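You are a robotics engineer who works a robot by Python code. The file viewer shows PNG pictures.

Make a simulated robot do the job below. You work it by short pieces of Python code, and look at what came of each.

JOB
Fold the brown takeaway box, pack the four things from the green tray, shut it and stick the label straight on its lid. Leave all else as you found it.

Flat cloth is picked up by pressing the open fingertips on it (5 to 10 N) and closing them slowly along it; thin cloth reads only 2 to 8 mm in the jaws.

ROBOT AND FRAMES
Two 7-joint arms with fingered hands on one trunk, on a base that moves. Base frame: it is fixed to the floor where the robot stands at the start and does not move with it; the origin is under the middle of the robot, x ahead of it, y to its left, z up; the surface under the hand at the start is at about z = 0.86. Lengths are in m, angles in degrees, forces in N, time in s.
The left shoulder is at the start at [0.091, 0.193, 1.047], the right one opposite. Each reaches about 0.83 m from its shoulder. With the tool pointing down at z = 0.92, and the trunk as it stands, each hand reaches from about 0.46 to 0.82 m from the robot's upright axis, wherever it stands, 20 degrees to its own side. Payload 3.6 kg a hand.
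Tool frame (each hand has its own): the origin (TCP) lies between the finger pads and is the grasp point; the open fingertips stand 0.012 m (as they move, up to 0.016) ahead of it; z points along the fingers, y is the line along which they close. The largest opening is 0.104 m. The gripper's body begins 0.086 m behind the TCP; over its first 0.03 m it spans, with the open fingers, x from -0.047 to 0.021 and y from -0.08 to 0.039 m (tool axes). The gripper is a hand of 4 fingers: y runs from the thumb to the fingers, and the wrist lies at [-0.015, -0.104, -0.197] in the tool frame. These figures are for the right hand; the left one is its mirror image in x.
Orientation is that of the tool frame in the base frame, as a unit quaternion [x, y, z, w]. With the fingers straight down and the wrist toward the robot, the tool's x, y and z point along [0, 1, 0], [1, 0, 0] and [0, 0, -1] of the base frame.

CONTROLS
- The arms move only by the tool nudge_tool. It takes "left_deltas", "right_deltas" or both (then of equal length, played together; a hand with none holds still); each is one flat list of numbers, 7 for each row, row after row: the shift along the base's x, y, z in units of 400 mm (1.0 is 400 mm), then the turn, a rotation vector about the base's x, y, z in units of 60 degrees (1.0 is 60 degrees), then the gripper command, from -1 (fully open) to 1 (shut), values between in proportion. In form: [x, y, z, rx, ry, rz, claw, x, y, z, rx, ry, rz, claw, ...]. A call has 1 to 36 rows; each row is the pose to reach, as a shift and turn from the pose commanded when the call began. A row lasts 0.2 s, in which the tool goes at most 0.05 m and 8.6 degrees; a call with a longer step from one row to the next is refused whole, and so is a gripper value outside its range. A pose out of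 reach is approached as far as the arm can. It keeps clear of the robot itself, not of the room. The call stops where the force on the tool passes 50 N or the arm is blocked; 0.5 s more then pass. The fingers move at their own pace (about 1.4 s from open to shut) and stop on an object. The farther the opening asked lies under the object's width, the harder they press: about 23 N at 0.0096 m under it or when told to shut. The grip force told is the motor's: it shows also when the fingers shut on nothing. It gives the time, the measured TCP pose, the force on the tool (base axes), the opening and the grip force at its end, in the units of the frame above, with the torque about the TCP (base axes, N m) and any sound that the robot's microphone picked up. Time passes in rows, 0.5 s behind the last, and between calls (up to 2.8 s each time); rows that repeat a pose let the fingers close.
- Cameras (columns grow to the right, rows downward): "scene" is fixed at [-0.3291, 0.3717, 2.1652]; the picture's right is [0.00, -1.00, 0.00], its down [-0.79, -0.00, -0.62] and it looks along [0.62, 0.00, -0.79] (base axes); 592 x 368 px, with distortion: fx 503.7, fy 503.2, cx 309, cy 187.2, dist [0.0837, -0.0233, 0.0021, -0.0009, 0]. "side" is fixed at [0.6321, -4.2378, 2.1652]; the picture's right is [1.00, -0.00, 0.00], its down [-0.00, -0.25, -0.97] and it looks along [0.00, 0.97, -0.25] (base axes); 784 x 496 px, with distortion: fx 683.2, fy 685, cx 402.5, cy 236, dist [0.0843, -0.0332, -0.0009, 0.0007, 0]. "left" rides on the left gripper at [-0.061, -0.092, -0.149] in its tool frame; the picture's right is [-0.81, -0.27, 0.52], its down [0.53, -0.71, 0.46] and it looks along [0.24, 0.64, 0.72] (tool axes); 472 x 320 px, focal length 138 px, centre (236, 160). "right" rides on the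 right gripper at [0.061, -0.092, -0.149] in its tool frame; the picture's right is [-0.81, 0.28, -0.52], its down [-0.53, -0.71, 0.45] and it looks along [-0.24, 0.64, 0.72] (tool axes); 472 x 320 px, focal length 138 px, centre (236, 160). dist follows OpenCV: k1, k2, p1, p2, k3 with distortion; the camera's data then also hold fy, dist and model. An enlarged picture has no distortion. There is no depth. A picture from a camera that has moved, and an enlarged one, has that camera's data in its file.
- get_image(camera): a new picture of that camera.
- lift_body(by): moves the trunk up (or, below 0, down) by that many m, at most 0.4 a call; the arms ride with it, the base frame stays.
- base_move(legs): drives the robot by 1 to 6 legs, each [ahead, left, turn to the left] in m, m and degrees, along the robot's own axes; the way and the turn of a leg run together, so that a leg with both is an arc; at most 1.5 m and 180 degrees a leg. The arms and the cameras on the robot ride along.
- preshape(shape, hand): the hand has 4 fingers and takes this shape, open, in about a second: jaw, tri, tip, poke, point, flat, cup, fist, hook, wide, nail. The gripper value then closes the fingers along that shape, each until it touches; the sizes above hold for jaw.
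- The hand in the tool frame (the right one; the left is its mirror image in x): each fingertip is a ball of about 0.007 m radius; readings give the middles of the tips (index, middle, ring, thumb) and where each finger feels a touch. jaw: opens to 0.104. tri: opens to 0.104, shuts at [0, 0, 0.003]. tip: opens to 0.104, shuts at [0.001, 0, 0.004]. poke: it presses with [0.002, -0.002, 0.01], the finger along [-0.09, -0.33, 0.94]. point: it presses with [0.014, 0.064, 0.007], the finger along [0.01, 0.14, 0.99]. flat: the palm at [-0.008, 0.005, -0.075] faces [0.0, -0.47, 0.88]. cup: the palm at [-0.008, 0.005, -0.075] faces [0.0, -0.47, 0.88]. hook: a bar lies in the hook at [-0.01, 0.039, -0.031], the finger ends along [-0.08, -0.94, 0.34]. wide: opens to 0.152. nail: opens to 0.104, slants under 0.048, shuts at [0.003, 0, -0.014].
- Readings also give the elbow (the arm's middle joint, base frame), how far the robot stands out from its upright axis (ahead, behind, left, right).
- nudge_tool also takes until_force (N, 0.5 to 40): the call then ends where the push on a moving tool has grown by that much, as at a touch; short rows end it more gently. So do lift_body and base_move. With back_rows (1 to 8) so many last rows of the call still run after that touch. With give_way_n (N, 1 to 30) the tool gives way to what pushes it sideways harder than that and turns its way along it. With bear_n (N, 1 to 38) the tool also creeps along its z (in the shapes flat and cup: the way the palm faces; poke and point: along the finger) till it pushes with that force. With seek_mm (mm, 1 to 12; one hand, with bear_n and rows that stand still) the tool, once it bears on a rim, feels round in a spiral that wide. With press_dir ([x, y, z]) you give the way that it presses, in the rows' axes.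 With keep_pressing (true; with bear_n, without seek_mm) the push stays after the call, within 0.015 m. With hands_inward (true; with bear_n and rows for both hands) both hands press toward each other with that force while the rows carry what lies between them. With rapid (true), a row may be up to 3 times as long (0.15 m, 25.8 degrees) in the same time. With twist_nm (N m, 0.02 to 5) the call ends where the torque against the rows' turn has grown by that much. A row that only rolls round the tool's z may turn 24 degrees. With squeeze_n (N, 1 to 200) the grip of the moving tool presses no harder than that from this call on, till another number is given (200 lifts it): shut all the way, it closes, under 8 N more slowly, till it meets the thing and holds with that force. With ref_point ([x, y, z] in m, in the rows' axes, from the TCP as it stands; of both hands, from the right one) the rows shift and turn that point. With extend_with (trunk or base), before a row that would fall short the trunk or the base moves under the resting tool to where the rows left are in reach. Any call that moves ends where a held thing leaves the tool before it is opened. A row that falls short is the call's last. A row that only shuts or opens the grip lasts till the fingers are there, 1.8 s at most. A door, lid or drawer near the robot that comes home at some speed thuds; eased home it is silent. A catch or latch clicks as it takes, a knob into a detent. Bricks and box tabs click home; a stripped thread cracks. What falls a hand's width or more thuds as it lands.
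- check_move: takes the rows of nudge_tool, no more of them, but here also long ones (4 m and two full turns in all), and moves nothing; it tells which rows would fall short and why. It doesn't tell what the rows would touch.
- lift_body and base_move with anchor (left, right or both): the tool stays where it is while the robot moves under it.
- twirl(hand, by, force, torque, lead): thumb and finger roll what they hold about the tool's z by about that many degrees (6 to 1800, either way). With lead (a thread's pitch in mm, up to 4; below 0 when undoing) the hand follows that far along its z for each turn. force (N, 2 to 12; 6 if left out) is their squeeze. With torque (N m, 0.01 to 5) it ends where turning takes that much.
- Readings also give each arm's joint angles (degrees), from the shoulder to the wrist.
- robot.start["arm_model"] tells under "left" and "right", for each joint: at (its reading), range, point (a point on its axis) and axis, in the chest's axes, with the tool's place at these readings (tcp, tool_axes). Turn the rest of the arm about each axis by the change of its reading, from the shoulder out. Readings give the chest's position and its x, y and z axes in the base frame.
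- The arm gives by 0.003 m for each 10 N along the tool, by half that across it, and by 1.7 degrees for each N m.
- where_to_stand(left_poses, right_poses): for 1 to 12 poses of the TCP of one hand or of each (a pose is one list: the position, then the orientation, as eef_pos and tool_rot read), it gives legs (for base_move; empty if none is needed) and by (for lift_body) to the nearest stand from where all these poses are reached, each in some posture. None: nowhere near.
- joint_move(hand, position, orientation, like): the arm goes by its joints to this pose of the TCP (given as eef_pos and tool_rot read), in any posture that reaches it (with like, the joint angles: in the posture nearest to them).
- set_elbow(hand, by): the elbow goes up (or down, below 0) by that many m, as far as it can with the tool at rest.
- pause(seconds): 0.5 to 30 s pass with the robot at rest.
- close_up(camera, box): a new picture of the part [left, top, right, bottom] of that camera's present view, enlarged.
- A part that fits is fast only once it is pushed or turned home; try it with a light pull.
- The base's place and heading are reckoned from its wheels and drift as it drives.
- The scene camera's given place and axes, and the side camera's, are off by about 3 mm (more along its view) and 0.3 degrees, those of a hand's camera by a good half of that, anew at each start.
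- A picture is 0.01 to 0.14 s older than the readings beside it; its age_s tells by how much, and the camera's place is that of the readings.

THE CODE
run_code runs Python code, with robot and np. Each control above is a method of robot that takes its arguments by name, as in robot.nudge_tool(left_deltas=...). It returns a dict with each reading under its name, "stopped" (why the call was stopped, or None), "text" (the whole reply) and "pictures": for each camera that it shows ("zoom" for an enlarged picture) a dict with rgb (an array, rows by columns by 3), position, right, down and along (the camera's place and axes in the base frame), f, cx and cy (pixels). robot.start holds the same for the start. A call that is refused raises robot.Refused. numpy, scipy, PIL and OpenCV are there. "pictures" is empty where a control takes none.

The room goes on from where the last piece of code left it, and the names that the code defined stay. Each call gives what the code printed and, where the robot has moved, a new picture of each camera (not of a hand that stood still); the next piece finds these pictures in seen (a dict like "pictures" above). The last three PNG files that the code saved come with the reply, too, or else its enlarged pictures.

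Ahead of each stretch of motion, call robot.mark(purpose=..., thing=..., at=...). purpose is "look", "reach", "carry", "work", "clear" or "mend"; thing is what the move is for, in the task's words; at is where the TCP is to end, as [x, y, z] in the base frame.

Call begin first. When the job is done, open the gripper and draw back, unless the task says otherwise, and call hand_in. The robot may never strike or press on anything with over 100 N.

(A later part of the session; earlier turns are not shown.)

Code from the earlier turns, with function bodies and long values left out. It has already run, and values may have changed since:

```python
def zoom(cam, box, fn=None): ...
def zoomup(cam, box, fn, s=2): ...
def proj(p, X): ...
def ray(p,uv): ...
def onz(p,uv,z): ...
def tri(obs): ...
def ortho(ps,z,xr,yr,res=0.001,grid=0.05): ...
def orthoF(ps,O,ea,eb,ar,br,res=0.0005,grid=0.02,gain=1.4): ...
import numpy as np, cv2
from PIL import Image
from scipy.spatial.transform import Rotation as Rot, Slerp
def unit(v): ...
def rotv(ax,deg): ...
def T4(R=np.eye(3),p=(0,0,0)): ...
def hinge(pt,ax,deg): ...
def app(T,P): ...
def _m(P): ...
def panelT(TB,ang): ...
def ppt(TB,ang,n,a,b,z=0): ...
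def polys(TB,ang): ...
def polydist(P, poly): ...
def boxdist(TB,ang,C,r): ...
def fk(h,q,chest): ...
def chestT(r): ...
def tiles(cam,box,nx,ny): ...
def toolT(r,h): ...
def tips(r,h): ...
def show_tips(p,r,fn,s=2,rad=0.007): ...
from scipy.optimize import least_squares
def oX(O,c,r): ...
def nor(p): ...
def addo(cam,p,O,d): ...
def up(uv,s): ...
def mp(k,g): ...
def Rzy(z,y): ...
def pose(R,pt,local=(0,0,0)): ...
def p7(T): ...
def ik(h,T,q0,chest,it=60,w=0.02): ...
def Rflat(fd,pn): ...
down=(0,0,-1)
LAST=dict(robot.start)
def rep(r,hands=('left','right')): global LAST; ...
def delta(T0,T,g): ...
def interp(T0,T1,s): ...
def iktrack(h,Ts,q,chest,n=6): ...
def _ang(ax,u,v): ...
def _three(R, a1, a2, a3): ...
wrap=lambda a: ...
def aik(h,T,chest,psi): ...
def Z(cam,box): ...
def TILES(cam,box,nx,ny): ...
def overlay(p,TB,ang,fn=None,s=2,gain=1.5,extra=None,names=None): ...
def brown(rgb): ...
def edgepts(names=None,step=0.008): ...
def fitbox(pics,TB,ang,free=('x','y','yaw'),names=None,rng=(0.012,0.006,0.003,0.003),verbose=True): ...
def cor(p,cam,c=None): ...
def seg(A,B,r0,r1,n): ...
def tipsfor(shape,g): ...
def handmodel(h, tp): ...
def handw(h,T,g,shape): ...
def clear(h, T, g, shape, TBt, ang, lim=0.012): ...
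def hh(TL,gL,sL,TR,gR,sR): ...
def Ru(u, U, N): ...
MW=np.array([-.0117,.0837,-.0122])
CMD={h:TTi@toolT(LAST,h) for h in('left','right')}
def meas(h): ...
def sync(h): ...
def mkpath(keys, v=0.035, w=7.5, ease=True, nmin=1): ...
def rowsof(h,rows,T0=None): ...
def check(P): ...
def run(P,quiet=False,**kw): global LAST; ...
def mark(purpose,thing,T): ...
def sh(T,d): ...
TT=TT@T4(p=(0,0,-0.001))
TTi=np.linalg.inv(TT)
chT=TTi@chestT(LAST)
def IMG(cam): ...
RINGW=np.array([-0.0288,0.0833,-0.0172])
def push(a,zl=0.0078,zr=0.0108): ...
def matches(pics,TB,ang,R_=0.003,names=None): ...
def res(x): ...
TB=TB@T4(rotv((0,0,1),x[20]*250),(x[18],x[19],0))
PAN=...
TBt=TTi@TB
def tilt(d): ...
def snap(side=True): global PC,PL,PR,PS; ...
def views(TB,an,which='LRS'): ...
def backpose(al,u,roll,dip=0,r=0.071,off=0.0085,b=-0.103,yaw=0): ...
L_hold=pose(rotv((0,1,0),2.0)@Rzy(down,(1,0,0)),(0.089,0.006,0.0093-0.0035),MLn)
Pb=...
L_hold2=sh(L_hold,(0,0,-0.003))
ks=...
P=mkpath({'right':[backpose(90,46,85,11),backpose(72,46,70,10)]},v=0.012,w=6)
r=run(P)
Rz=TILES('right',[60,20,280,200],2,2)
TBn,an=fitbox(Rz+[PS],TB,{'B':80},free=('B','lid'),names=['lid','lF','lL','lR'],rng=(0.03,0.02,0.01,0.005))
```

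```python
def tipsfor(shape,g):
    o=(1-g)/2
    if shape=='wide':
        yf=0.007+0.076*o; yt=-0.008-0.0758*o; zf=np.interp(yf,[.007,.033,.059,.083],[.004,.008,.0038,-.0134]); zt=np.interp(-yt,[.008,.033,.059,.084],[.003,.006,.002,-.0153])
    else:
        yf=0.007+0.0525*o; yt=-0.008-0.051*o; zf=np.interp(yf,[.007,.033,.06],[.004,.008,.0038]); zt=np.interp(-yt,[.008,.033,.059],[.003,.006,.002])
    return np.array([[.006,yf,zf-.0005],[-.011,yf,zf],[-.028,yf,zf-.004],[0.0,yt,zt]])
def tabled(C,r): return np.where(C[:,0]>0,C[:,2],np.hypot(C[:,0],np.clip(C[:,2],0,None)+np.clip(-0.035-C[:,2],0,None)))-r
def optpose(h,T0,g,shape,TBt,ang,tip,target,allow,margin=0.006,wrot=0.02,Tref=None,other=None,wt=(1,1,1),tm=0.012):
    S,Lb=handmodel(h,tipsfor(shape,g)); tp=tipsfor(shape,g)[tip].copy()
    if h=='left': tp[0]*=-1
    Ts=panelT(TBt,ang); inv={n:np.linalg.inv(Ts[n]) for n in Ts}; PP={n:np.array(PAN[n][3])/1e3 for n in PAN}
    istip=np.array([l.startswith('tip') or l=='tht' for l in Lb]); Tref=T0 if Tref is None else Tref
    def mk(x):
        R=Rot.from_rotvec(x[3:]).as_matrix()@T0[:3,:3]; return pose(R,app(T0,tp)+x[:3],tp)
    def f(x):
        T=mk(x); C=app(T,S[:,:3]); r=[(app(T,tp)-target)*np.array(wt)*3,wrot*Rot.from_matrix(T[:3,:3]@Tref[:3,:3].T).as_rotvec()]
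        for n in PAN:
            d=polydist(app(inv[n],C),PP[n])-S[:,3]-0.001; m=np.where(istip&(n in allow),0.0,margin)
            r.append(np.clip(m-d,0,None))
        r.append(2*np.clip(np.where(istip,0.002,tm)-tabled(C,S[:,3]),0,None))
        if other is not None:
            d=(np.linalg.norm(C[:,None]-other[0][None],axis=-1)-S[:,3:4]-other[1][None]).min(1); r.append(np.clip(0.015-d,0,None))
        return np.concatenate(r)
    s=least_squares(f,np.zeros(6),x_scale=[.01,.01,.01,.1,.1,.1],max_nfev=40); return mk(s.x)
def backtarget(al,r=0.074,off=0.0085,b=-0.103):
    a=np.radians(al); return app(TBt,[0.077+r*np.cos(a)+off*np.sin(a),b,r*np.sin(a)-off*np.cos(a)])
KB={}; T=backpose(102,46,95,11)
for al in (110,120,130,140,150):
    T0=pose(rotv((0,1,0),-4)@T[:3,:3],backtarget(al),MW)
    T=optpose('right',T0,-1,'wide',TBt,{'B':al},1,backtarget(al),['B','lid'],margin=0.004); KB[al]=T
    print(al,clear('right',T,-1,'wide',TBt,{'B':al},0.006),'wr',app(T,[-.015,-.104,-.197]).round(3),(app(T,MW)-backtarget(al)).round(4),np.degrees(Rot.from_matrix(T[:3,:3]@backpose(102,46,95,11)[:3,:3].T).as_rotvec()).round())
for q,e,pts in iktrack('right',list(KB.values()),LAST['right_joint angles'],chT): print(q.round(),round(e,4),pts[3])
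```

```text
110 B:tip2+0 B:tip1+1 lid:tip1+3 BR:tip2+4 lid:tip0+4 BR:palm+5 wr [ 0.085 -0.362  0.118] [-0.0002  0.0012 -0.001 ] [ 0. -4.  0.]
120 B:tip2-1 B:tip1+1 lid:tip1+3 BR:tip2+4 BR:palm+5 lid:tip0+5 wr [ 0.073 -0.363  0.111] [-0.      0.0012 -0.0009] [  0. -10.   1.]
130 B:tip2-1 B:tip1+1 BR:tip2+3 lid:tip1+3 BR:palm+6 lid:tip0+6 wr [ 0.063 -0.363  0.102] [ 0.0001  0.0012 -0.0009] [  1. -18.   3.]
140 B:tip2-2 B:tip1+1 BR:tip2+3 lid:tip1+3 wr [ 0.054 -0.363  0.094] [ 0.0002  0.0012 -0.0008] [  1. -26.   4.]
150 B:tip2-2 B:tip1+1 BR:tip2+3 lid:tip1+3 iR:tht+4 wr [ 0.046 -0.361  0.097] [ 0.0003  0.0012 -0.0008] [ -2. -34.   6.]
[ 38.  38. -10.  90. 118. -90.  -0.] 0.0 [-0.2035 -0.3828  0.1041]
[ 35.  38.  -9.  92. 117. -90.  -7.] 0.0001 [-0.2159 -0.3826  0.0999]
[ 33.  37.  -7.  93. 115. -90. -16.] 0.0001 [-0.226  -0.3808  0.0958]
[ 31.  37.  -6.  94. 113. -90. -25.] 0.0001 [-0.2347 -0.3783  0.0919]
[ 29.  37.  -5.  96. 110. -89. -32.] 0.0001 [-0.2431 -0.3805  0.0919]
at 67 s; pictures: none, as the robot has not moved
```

```python
gH=-0.55
tpL=tipsfor('jaw',gH)*[-1,1,1]
RH=rotv((0,0,1),-22)@rotv((0,1,0),-0.9)@Rzy(down,(1,0,0))
L_side=pose(RH,(0.098,0.232,0.0093),tpL[1])
print((app(L_side,tpL)*1e3).round(1))
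for al in (55,90,110,120,130,140,150): print(al,clear('left',L_side,gH,'jaw',TBt,{'B':al},0.02))
Lup=sh(meas('left'),(-0.004,0.003,0.016))
P=mkpath({'left':[CMD['left'],Lup,(sh(L_side,(-0.003,-0.01,0.022)),gH),(L_side,gH)],'right':[backpose(54,44,42,4)]*4},v=[0.012,0.02,0.04,0.012]); check(P)
for (T,g),(T2,_) in zip(P['left'],P['right']): print(clear('left',T,g,'jaw',TBt,{'B':60},0.005),end='|')
```

```text
[[ 91.6 216.2   9.8]
 [ 98.  232.    9.3]
 [104.3 247.8  13.3]
 [  5.6 257.5   9.8]]
55 iL:tip1+0 iL:tht+1 iL:tip0+1 TABLE:tip1+2 iL:tip2+4 sL:tip0+4 oL:tip0+9 iL:mid+16 sL:mid+17 sL:tip1+17 iL:thm+18 oL:mid+19
90 iL:tip1+0 iL:tht+1 iL:tip0+1 TABLE:tip1+2 iL:tip2+4 sL:tip0+4 oL:tip0+9 iL:mid+16 sL:mid+17 sL:tip1+17 iL:thm+18 oL:mid+19
110 iL:tip1+0 iL:tht+1 iL:tip0+1 TABLE:tip1+2 iL:tip2+4 sL:tip0+4 oL:tip0+9 BL:mid+14 BL:prox+14 iL:mid+16 sL:mid+17 sL:tip1+17 iL:thm+18 oL:mid+19
120 iL:tip1+0 iL:tht+1 iL:tip0+1 TABLE:tip1+2 iL:tip2+4 sL:tip0+4 oL:tip0+9 BL:mid+14 BL:prox+15 iL:mid+16 sL:mid+17 sL:tip1+17 iL:thm+18 BL:tip0+19 oL:mid+19
130 iL:tip1+0 iL:tht+1 iL:tip0+1 TABLE:tip1+2 iL:tip2+4 sL:tip0+4 oL:tip0+9 BL:mid+15 iL:mid+16 sL:mid+17 sL:tip1+17 BL:tip0+18 iL:thm+18 BL:prox+19 oL:mid+19
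140 iL:tip1+0 iL:tht+1 iL:tip0+1 TABLE:tip1+2 iL:tip2+4 sL:tip0+4 oL:tip0+9 BL:mid+16 iL:mid+16 sL:mid+17 sL:tip1+17 BL:tip0+18 iL:thm+18 oL:mid+19
150 iL:tip1+0 iL:tht+1 iL:tip0+1 TABLE:tip1+2 iL:tip2+4 sL:tip0+4 oL:tip0+9 iL:mid+16 sL:mid+17 sL:tip1+17 BL:mid+18 BL:tip0+18 iL:thm+18 oL:mid+19
19 rows: ['every row is in reach']
base:tip0-6 base:tip1-6 TABLE:tip1-4 base:tip2-2 base:tht+0|base:tip0-6 base:tip1-6 TABLE:tip1-4 base:tip2-2 base:tht+0|base:tip0-6 base:tip1-6 TABLE:tip1-4 base:tip2-2 base:tht+0|base:tip0-6 base:tip1-6 TABLE:tip1-4 base:tip2-2 base:tht+0|base:tip0-6 base:tip1-6 TABLE:tip1-4 base:tip2-2 base:tht+0|base:tip1-6 base:tip0-5 TABLE:tip1-4 base:tip2-2 base:tht+0|||||||||||||iL:tip1+0 iL:tht+1 iL:tip0+1 TABLE:tip1+2 iL:tip2+4 sL:tip0+4|
at 67 s; pictures: scene, side
```

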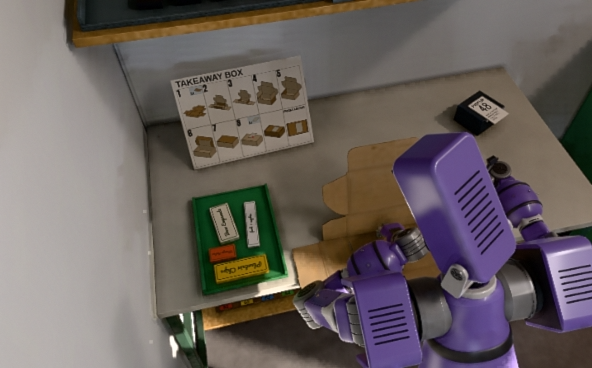

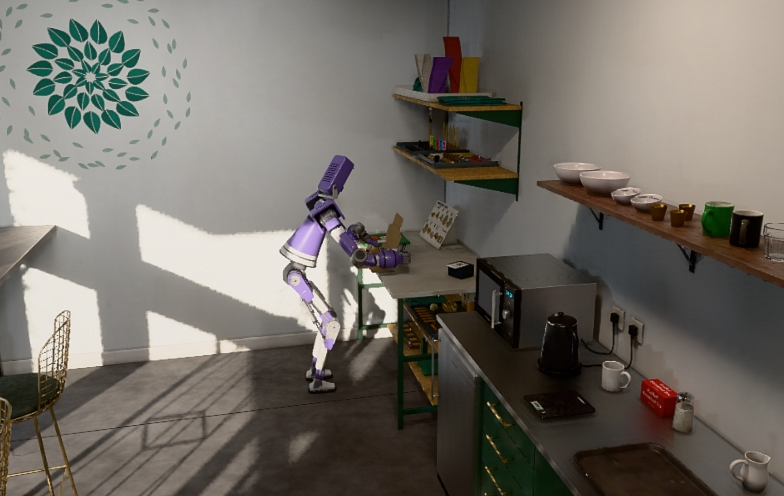

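```python
L_side=pose(RH,(0.102,0.232,0.0093),tpL[1])
P=mkpath({'left':[CMD['left'],Lup,(sh(L_side,(-0.003,-0.01,0.022)),gH),(sh(L_side,(0,0,0.002)),gH)],'right':[backpose(54,44,42,4)]*4},v=[0.012,0.02,0.04,0.012],w=8)
mark('reach','left side panel: hold the blank',L_side)
r=run(P); print((app(TTi,tips(r,'left'))*1e3).round(1))
snap(); Rz=TILES('right',[60,20,280,200],2,2); Lz=TILES('left',[200,0,472,320],2,3)
TBn,an=fitbox(Rz+Lz,TB,{'B':57},free=('x','y','yaw','B','lid'),rng=(0.02,0.01,0.005,0.003)); print(an)
views(TBn,an)
```

```text
t 71.5 stopped: None
left T-pos [ 54.  240.5  17.7] F [-0.9  0.3  0.2] w 0.0818 gf 0.1 q [40.8, 80.4, -40.3, 133.2, 42.7, -47.6, 39.7] elb [-239.  492.  279.]
right T-pos [ 126.8 -152.5  116.2] F [ 0.4 -0.5 -1. ] w 0.152 gf 0.1 q [57.9, 30.4, -21.8, 57.0, 127.9, -98.5, 42.3] elb [-117. -346.  125.]
  | right_touch: [-, [-0.0102, 0.0789, -0.0092], -, -]
  | left joints allow a turn about the tool's z of: [210.0, -70.0]
  | right joints allow a turn about the tool's z of: [40.0, -90.0]
  err left [0.4 0.8 1.4] [0.1 0.2 0. ]
  err right [ 0.2 -0.7  1.2] [0.1 0.  0.3]
[[ 96.6 218.3  14.8]
 [101.8 233.3  14.5]
 [108.3 247.4  18.3]
 [  9.2 258.   14.2]]
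n 92 med 1.72 {'x': np.float64(7.47), 'y': np.float64(3.25), 'yaw': np.float64(2.18), 'B': np.float64(10.23), 'lid': np.float64(-28.86)} {np.str_('lR'): 18, np.str_('oL'): 4, np.str_('B'): 17, np.str_('BR'): 3, np.str_('sL'): 1, np.str_('lid'): 19, np.str_('base'): 11, np.str_('lF'): 6, np.str_('lL'): 3, np.str_('iL'): 8, np.str_('BL'): 2}
{'B': np.float64(67.23399925542265), 'lid': np.float64(-28.861969928819974)}
at 71 s; pictures: scene, right, left, side, a.png, b.png, c.png
```

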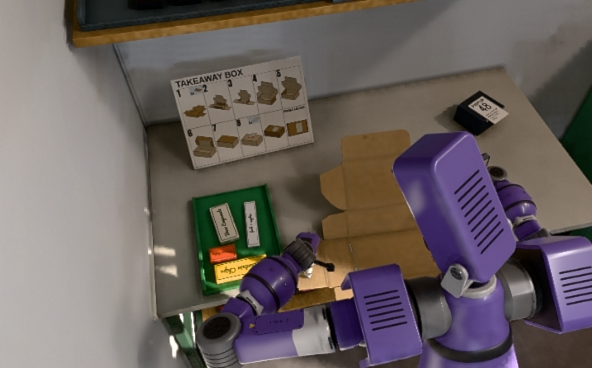

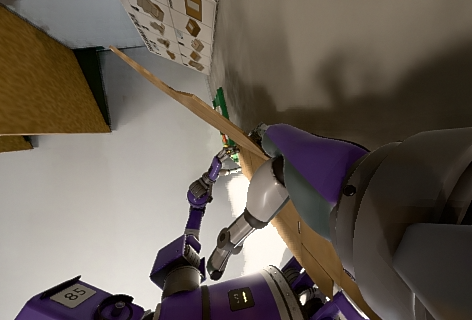

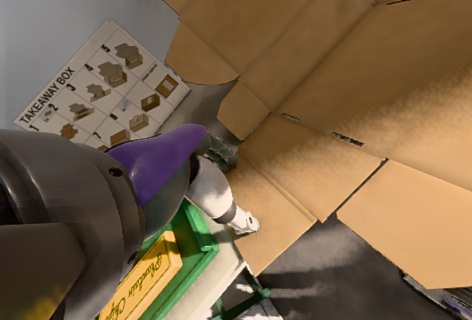

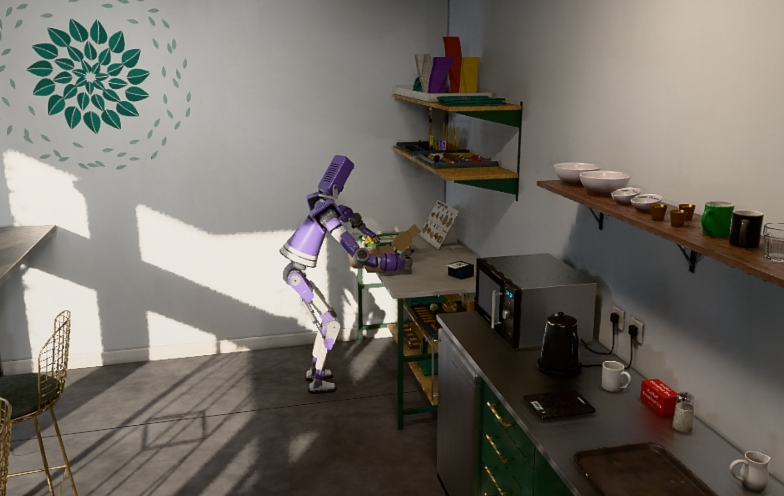

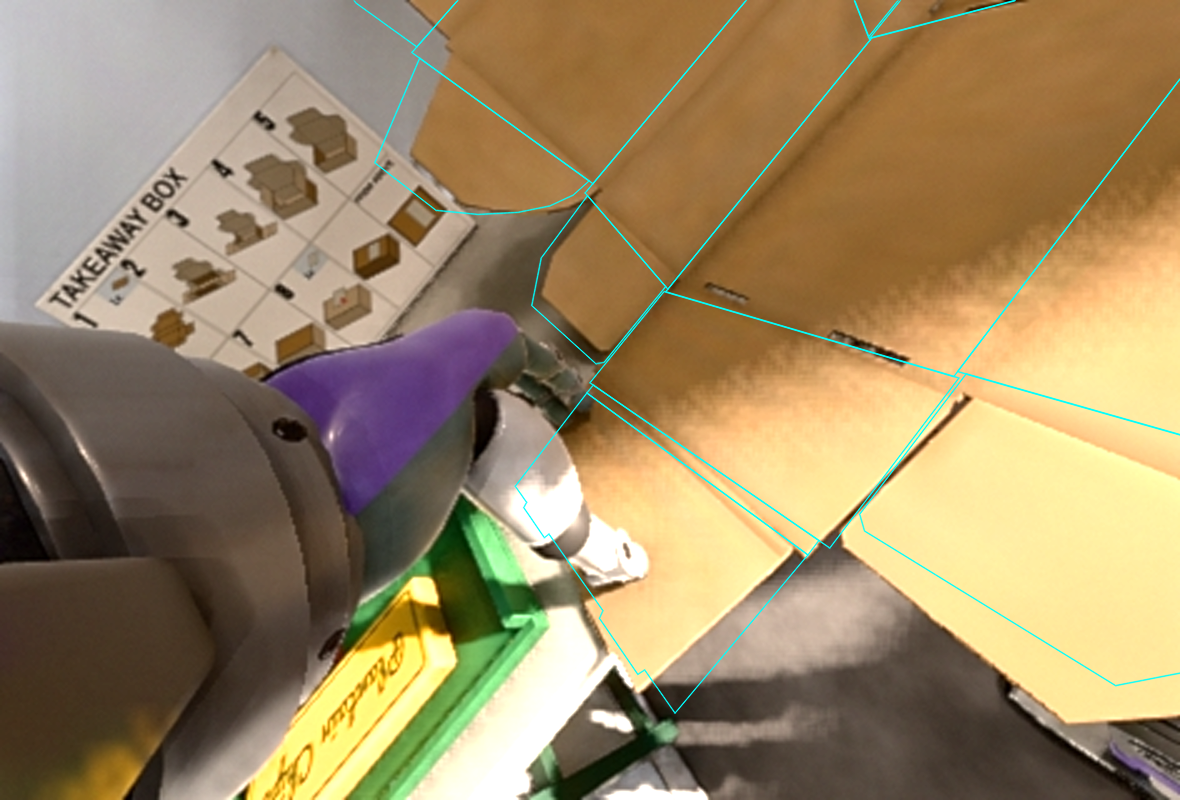

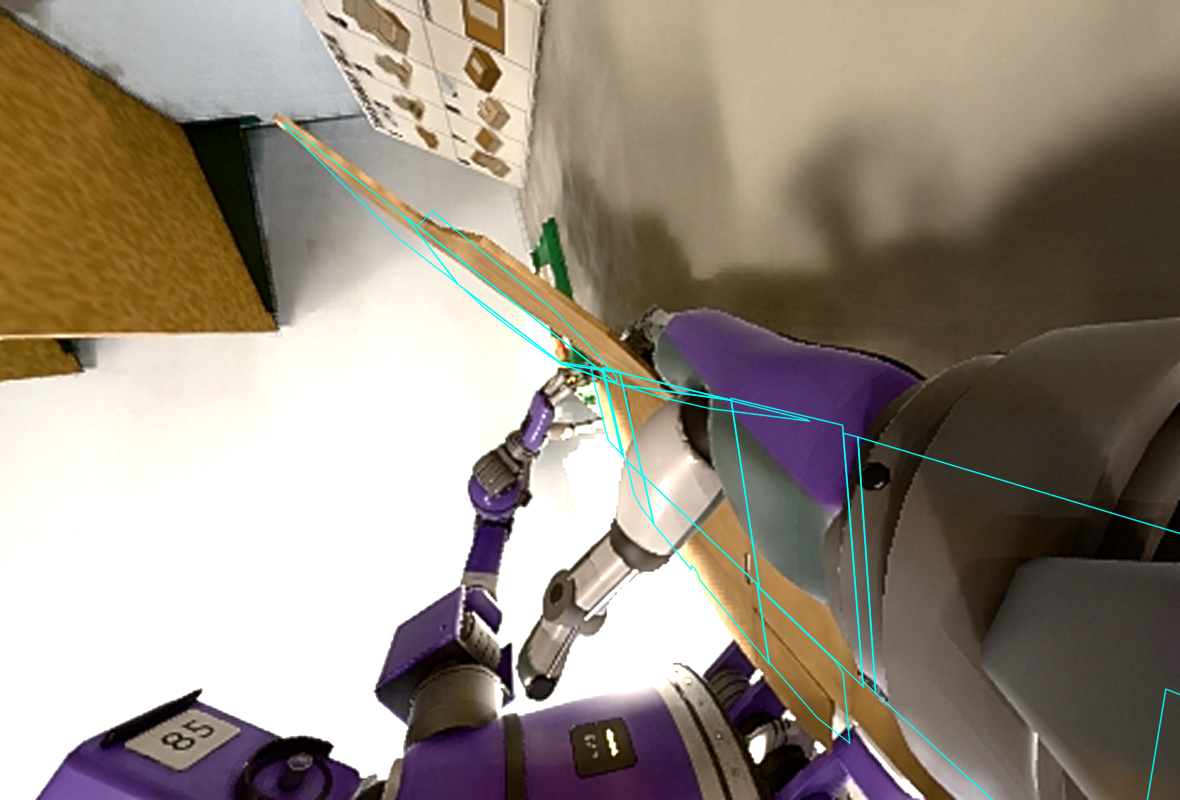

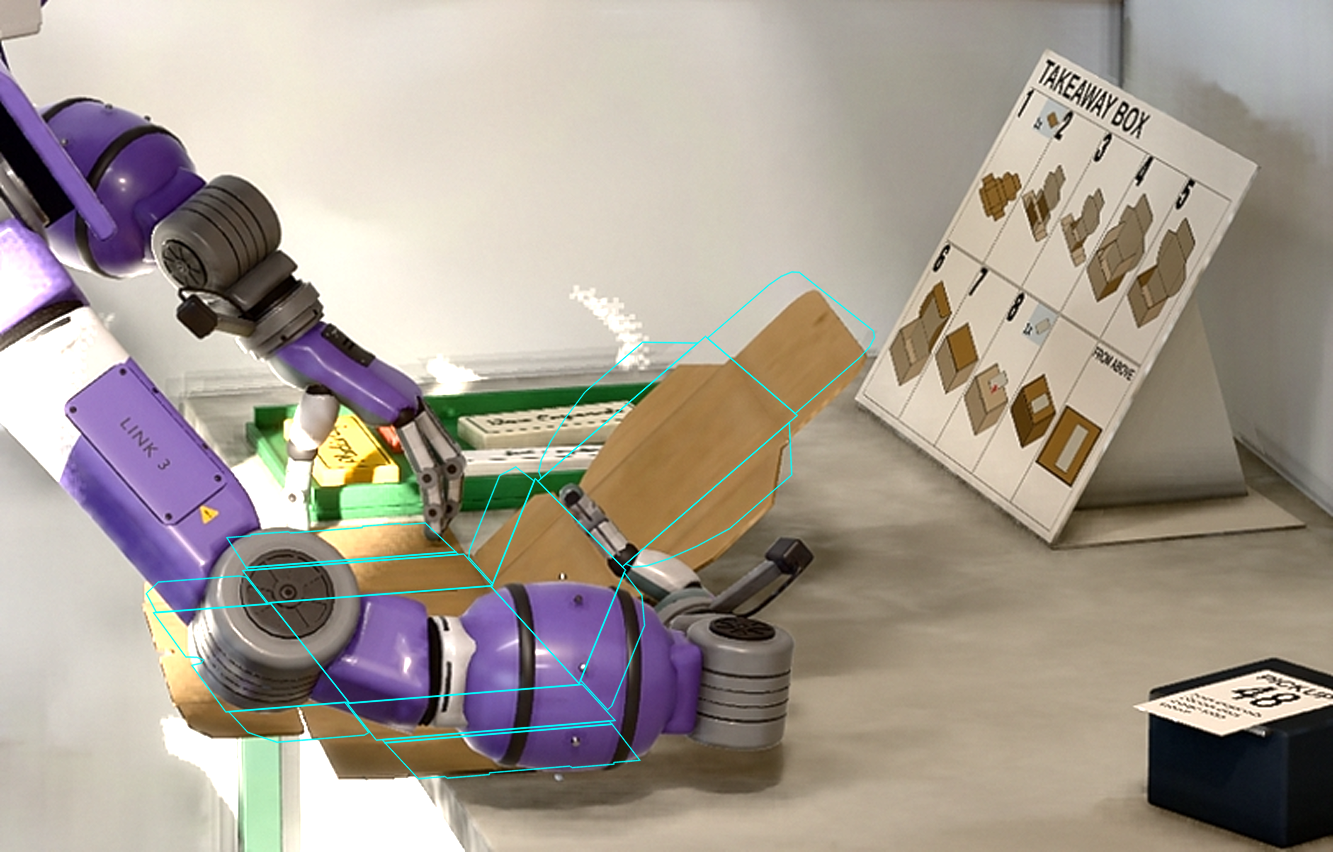

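```python
TBg=TB@T4(rotv((0,0,1),-4.5),(-0.010,0,0))
TBn,an=fitbox(Rz+Lz+[PS,PC],TBg,{'B':43},free=('x','y','yaw','B','lid','roll','z','pitch'),rng=(0.015,0.01,0.005,0.003)); print(an,(TTi@TBn).round(4))
views(TBn,an,'LCS')
```

```text
n 429 med 1.24 {'x': np.float64(-1.18), 'y': np.float64(5.08), 'yaw': np.float64(0.79), 'B': np.float64(0.84), 'lid': np.float64(-0.53), 'roll': np.float64(0.35), 'z': np.float64(0.56), 'pitch': np.float64(0.61)} {np.str_('lR'): 42, np.str_('oL'): 17, np.str_('B'): 25, np.str_('BR'): 2, np.str_('sL'): 10, np.str_('lid'): 42, np.str_('FL'): 2, np.str_('base'): 19, np.str_('lF'): 100, np.str_('lL'): 62, np.str_('sR'): 7, np.str_('F'): 3, np.str_('iL'): 19, np.str_('FR'): 19, np.str_('iR'): 22, np.str_('oR'): 6, np.str_('BL'): 32}
{'B': np.float64(43.83760021310924), 'lid': np.float64(-0.5332086827946755)} [[ 0.9978  0.0663  0.0101  0.0257]
 [-0.0662  0.9978 -0.0069  0.004 ]
 [-0.0105  0.0063  0.9999  0.0016]
 [ 0.      0.      0.      1.    ]]
at 71 s; pictures: a.png, b.png, c.png
```

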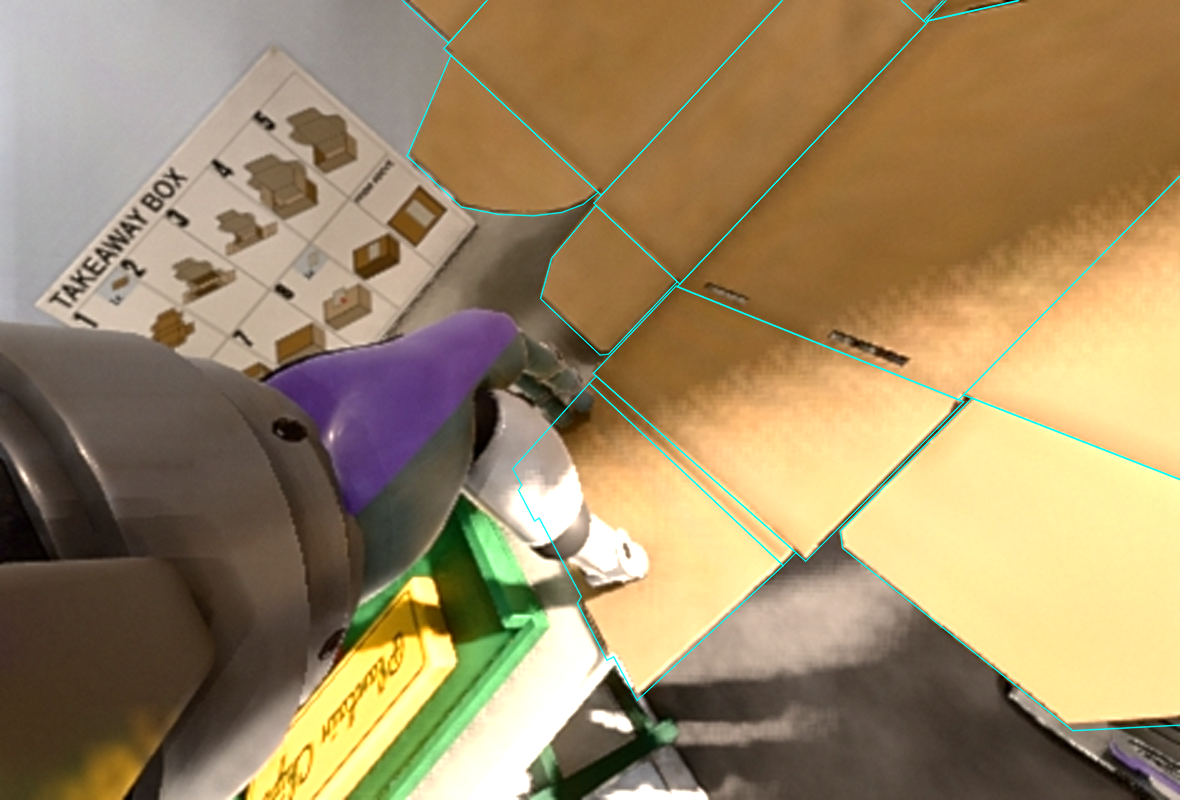

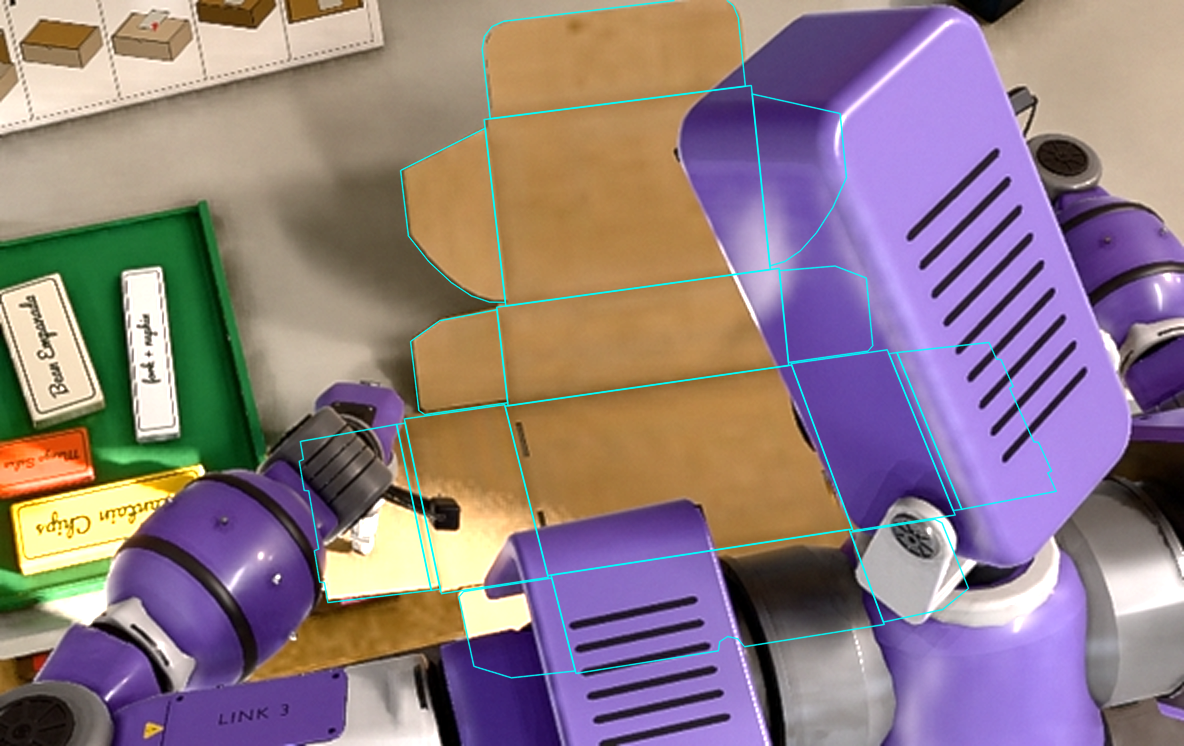

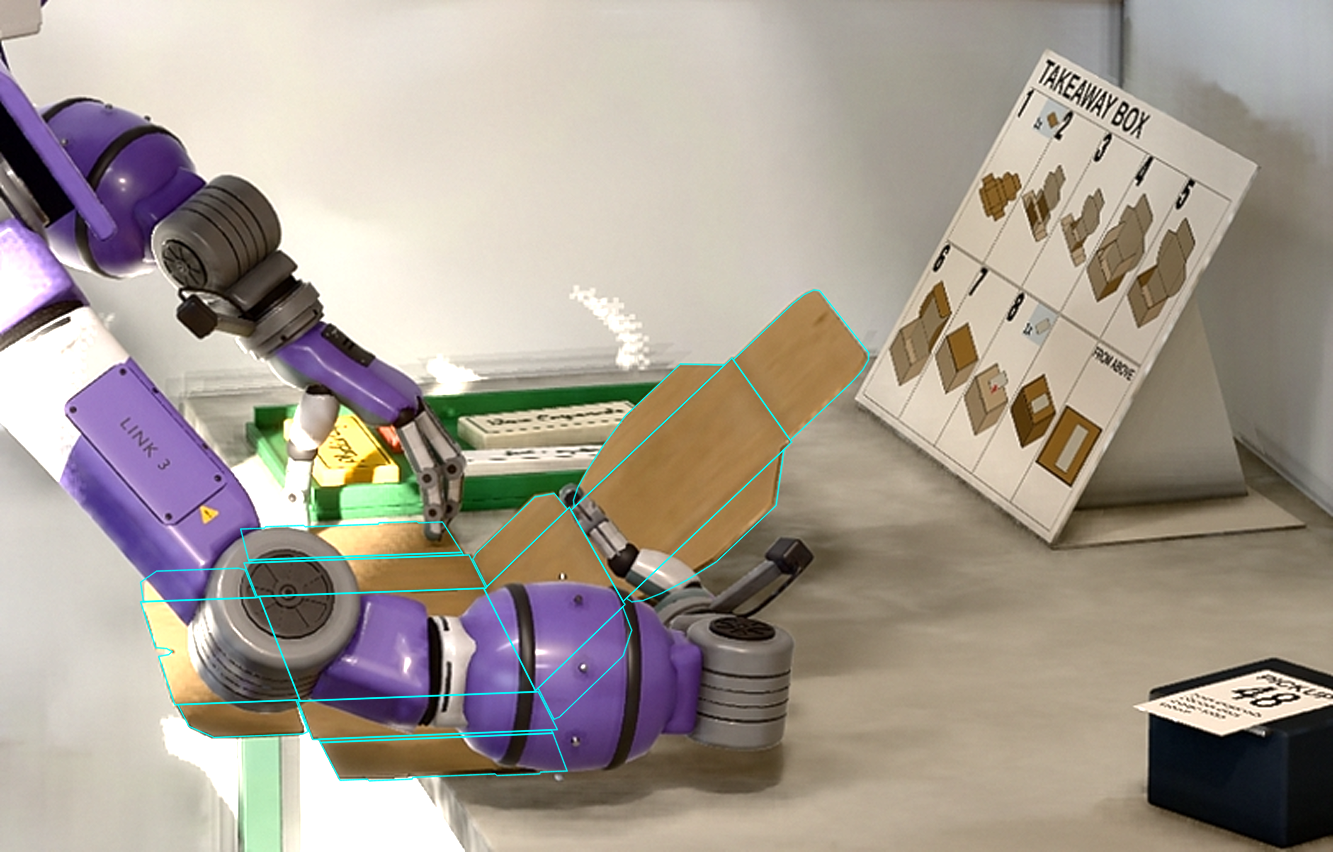

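```python
TBn,an=fitbox(Rz+Lz+[PS,PC],T4(rotv((0,0,1),13.76-3.8),np.r_[TBn[:2,3],0.862]),an,free=('x','y','yaw','B','lid'),rng=(0.005,0.003)); TB=TBn; TBt=TTi@TB; print(an,TBt.round(4))
def backpose(al,u,roll,dip=0,r=0.072,off=0.0085,b=-0.103):
    a=np.radians(al); P=app(TBt,[0.077+r*np.cos(a)+off*np.sin(a),b,r*np.sin(a)-off*np.cos(a)]); ro=np.radians(roll)
    n=np.array([-np.sin(a),0,np.cos(a)])
    return pose(TBt[:3,:3]@rotv(n,dip)@Ru(u,(0,1,0),(-np.sin(ro),0,np.cos(ro))),P,MW)
KB={}; T=backpose(102,46,95,11)
for al in (112,124,136,148,158,167,175):
    tg=backtarget(al,r=0.072)
    T0=pose(rotv((0,1,0),-3 if al<140 else 0)@rotv((1,0,0),0 if al<140 else -4)@T[:3,:3],tg,MW)
    if al>140: tg=backtarget(al,r=0.066); tip=2; T0=pose(T0[:3,:3],tg,RINGW)
    else: tip=1
    T=optpose('right',T0,-1,'wide',TBt,{'B':al},tip,tg,['B','lid'],margin=0.004,tm=0.016); KB[al]=T
    print(al,clear('right',T,-1,'wide',TBt,{'B':al},0.008),'wr',app(T,[-.015,-.104,-.197]).round(3),np.degrees(Rot.from_matrix(T[:3,:3]@backpose(102,46,95,11)[:3,:3].T).as_rotvec()).round())
for q,e,pts in iktrack('right',list(KB.values()),LAST['right_joint angles'],chT): print(q.round(),round(e,4),pts[3])
p=Z('side',[260,170,420,330])
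Image.fromarray(orthoF(p,TT[:3,3],(0,0,1),-TT[:3,0],(-0.25,0.45),(-0.2,0.6),res=0.001,grid=0.05)).save('a.png')
```

```text
n 417 med 1.31 {'x': np.float64(0.44), 'y': np.float64(-0.63), 'yaw': np.float64(0.06), 'B': np.float64(0.03), 'lid': np.float64(-0.87)} {np.str_('lR'): 34, np.str_('oL'): 17, np.str_('B'): 24, np.str_('BR'): 2, np.str_('sL'): 9, np.str_('lid'): 42, np.str_('FL'): 2, np.str_('base'): 16, np.str_('lF'): 94, np.str_('lL'): 63, np.str_('sR'): 7, np.str_('F'): 5, np.str_('iL'): 21, np.str_('FR'): 19, np.str_('iR'): 23, np.str_('oR'): 7, np.str_('BL'): 32}
{'B': np.float64(43.87080189609741), 'lid': np.float64(-1.3994923388482996)} [[ 0.9978  0.066   0.      0.0261]
 [-0.066   0.9978  0.      0.0033]
 [ 0.      0.      1.      0.001 ]
 [ 0.      0.      0.      1.    ]]
112 B:tip2+0 B:tip1+1 BR:palm+4 BR:tip2+4 lid:tip1+4 lid:tip0+5 BR:prox+6 B:tip0+7 wr [ 0.052 -0.361  0.113] [ 0. -4.  1.]
124 B:tip2-1 B:tip1+1 BR:tip2+3 BR:palm+5 lid:tip1+5 lid:tip0+6 BR:prox+7 B:tip0+8 BR:mid+8 wr [ 0.04  -0.36   0.105] [  0. -11.   2.]
136 B:tip2-2 B:tip1+1 BR:tip2+3 lid:tip1+5 BR:palm+7 lid:tip0+7 B:mid+8 BR:mid+8 wr [ 0.033 -0.36   0.096] [ -0. -20.   5.]
148 B:tip2+1 B:tip1+6 lid:tip1+6 wr [ 0.017 -0.35   0.113] [ -4. -20.   6.]
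158 B:tip2+1 wr [ 0.011 -0.344  0.12 ] [ -8. -20.   6.]
167 B:tip2+1 wr [ 0.006 -0.337  0.128] [-12. -20.   7.]
175 B:tip2+1 base:tip2+6 wr [ 0.003 -0.327  0.137] [-17. -20.   8.]
[ 31.  39.  -6.  97. 118. -85.   1.] 0.0 [-0.2363 -0.3883  0.0994]
[ 28.  38.  -5.  99. 116. -86.  -8.] 0.0001 [-0.248  -0.3859  0.0953]
[ 26.  38.  -4.  99. 114. -87. -18.] 0.0001 [-0.2561 -0.3826  0.0916]
[ 23.  39.  -3. 105. 112. -84. -14.] 0.0001 [-0.2689 -0.3911  0.0971]
[ 22.  41.  -4. 108. 109. -83. -12.] 0.0 [-0.2733 -0.397   0.1017]
[ 21.  42.  -5. 111. 105. -82. -10.] 0.0001 [-0.275  -0.402   0.1059]
[ 22.  44.  -6. 114. 101. -81.  -7.] 0.0001 [-0.2747 -0.407   0.1106]
at 71 s; pictures: a.png
```

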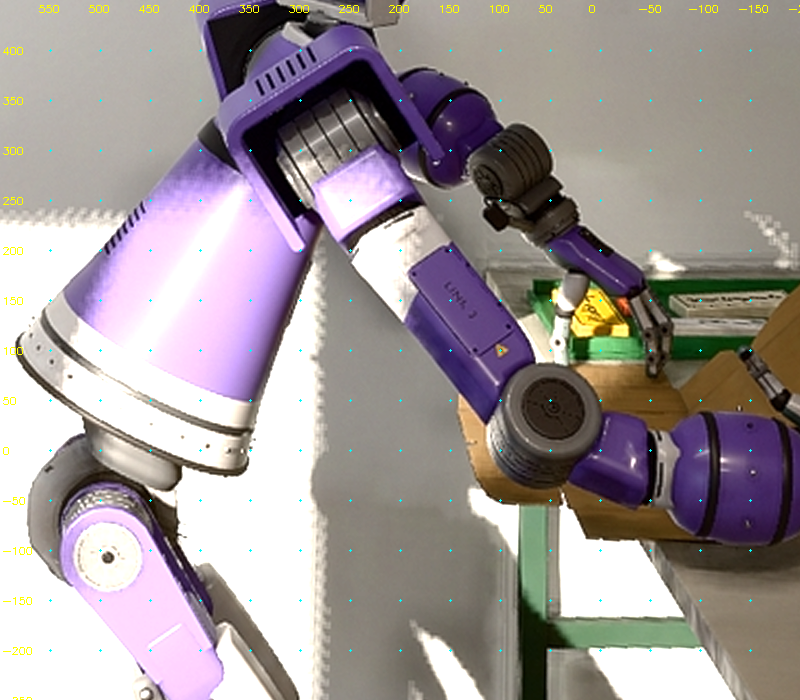

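```python
mark('work','back wall: fold over to break its crease',KB[175])
Ld=sh(CMD['left'],(0,0,-0.0052-0.0075))
r=run({'left':[(sh(CMD['left'],(0,0,-d)),gH) for d in (0.003,0.006,0.009,0.011,0.0127)]}); print(r['left_ft_torque'],(app(TTi,tips(r,'left'))*1e3).round(1))
```

```text
t 73.0 stopped: None
left T-pos [ 55.4 240.6  12.5] F [-0.1  1.1 18.1] w 0.0805 gf 0.0 q [40.7, 79.2, -40.6, 132.4, 41.8, -48.0, 39.4] elb [-238.  492.  271.]
  | left_touch: [-, [0.0082, 0.0461, 0.0112], -, [-0.0028, -0.0567, 0.0091]]
  | right_touch: [-, [-0.0116, 0.0774, -0.0093], -, -]
  | left joints allow a turn about the tool's z of: [210.0, -70.0]
  err left [1.8 0.9 8.9] [0.4 0.1 0. ]
[0.06, 0.25, 0.06] [[ 97.8 217.7   8.9]
 [102.7 232.9  10.1]
 [109.7 247.4  13.2]
 [  9.1 259.2   8.8]]
at 73 s; pictures: scene, left, side
```

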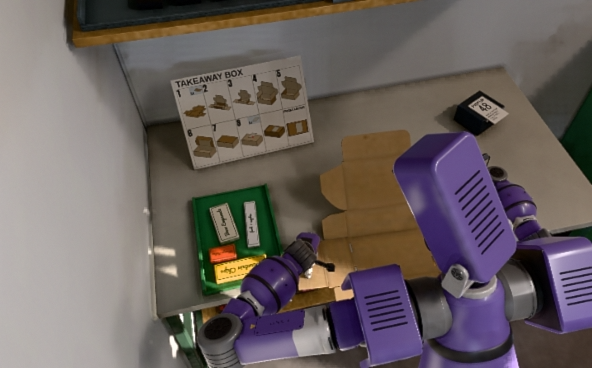

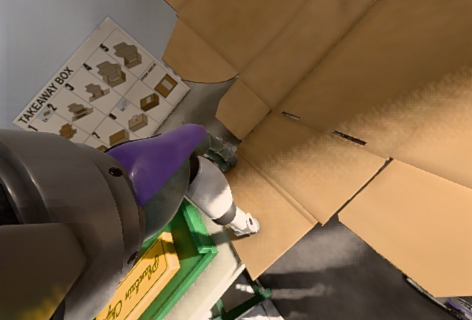

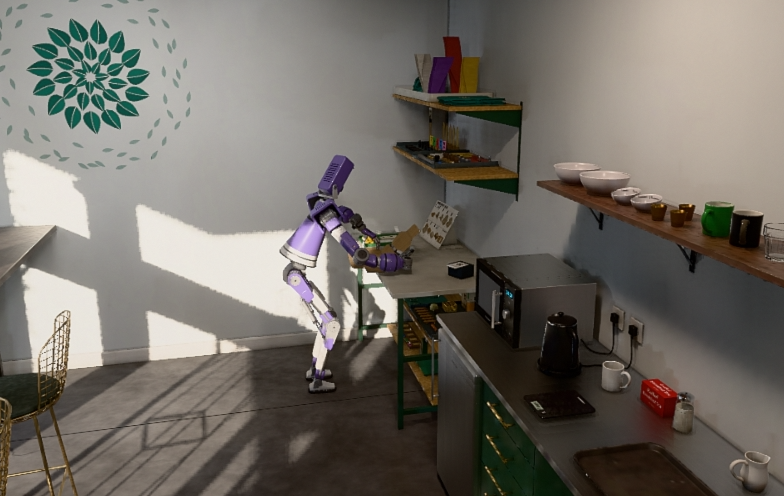

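```python
ks=[backpose(62,45,52,7),backpose(80,46,72,10),backpose(98,46,91,11),KB[112],KB[124],KB[136]]
P=mkpath({'right':ks},v=0.014,w=7)
r=run(P); print(r['left_wrist_force'],r['left_ft_torque'],r['right_ft_torque'])
snap(); views(TB,{'B':135})
```

```text
t 76.3 stopped: None
right T-pos [ -20.  -148.9   47.2] F [ 2.2 -0.   2.4] w 0.152 gf 0.0 q [26.0, 37.6, -4.2, 98.7, 114.8, -86.8, -18.5] elb [-257. -383.   93.]
  | left_touch: [-, [0.0083, 0.0466, 0.0107], -, [-0.0003, -0.0559, 0.0099]]
  | right_touch: [[0.0063, 0.0799, -0.0101], [-0.0094, 0.08, -0.0094], -, -]
  | right joints allow a turn about the tool's z of: [220.0, -80.0]
  err right [-1.1 -0.2  1.1] [ 0.4 -0.4 -0. ]
[-0.4, -1.1, 18.9] [0.08, 0.29, -0.13] [0.11, -0.08, -0.11]
at 76 s; pictures: scene, right, side, a.png, b.png, c.png
```

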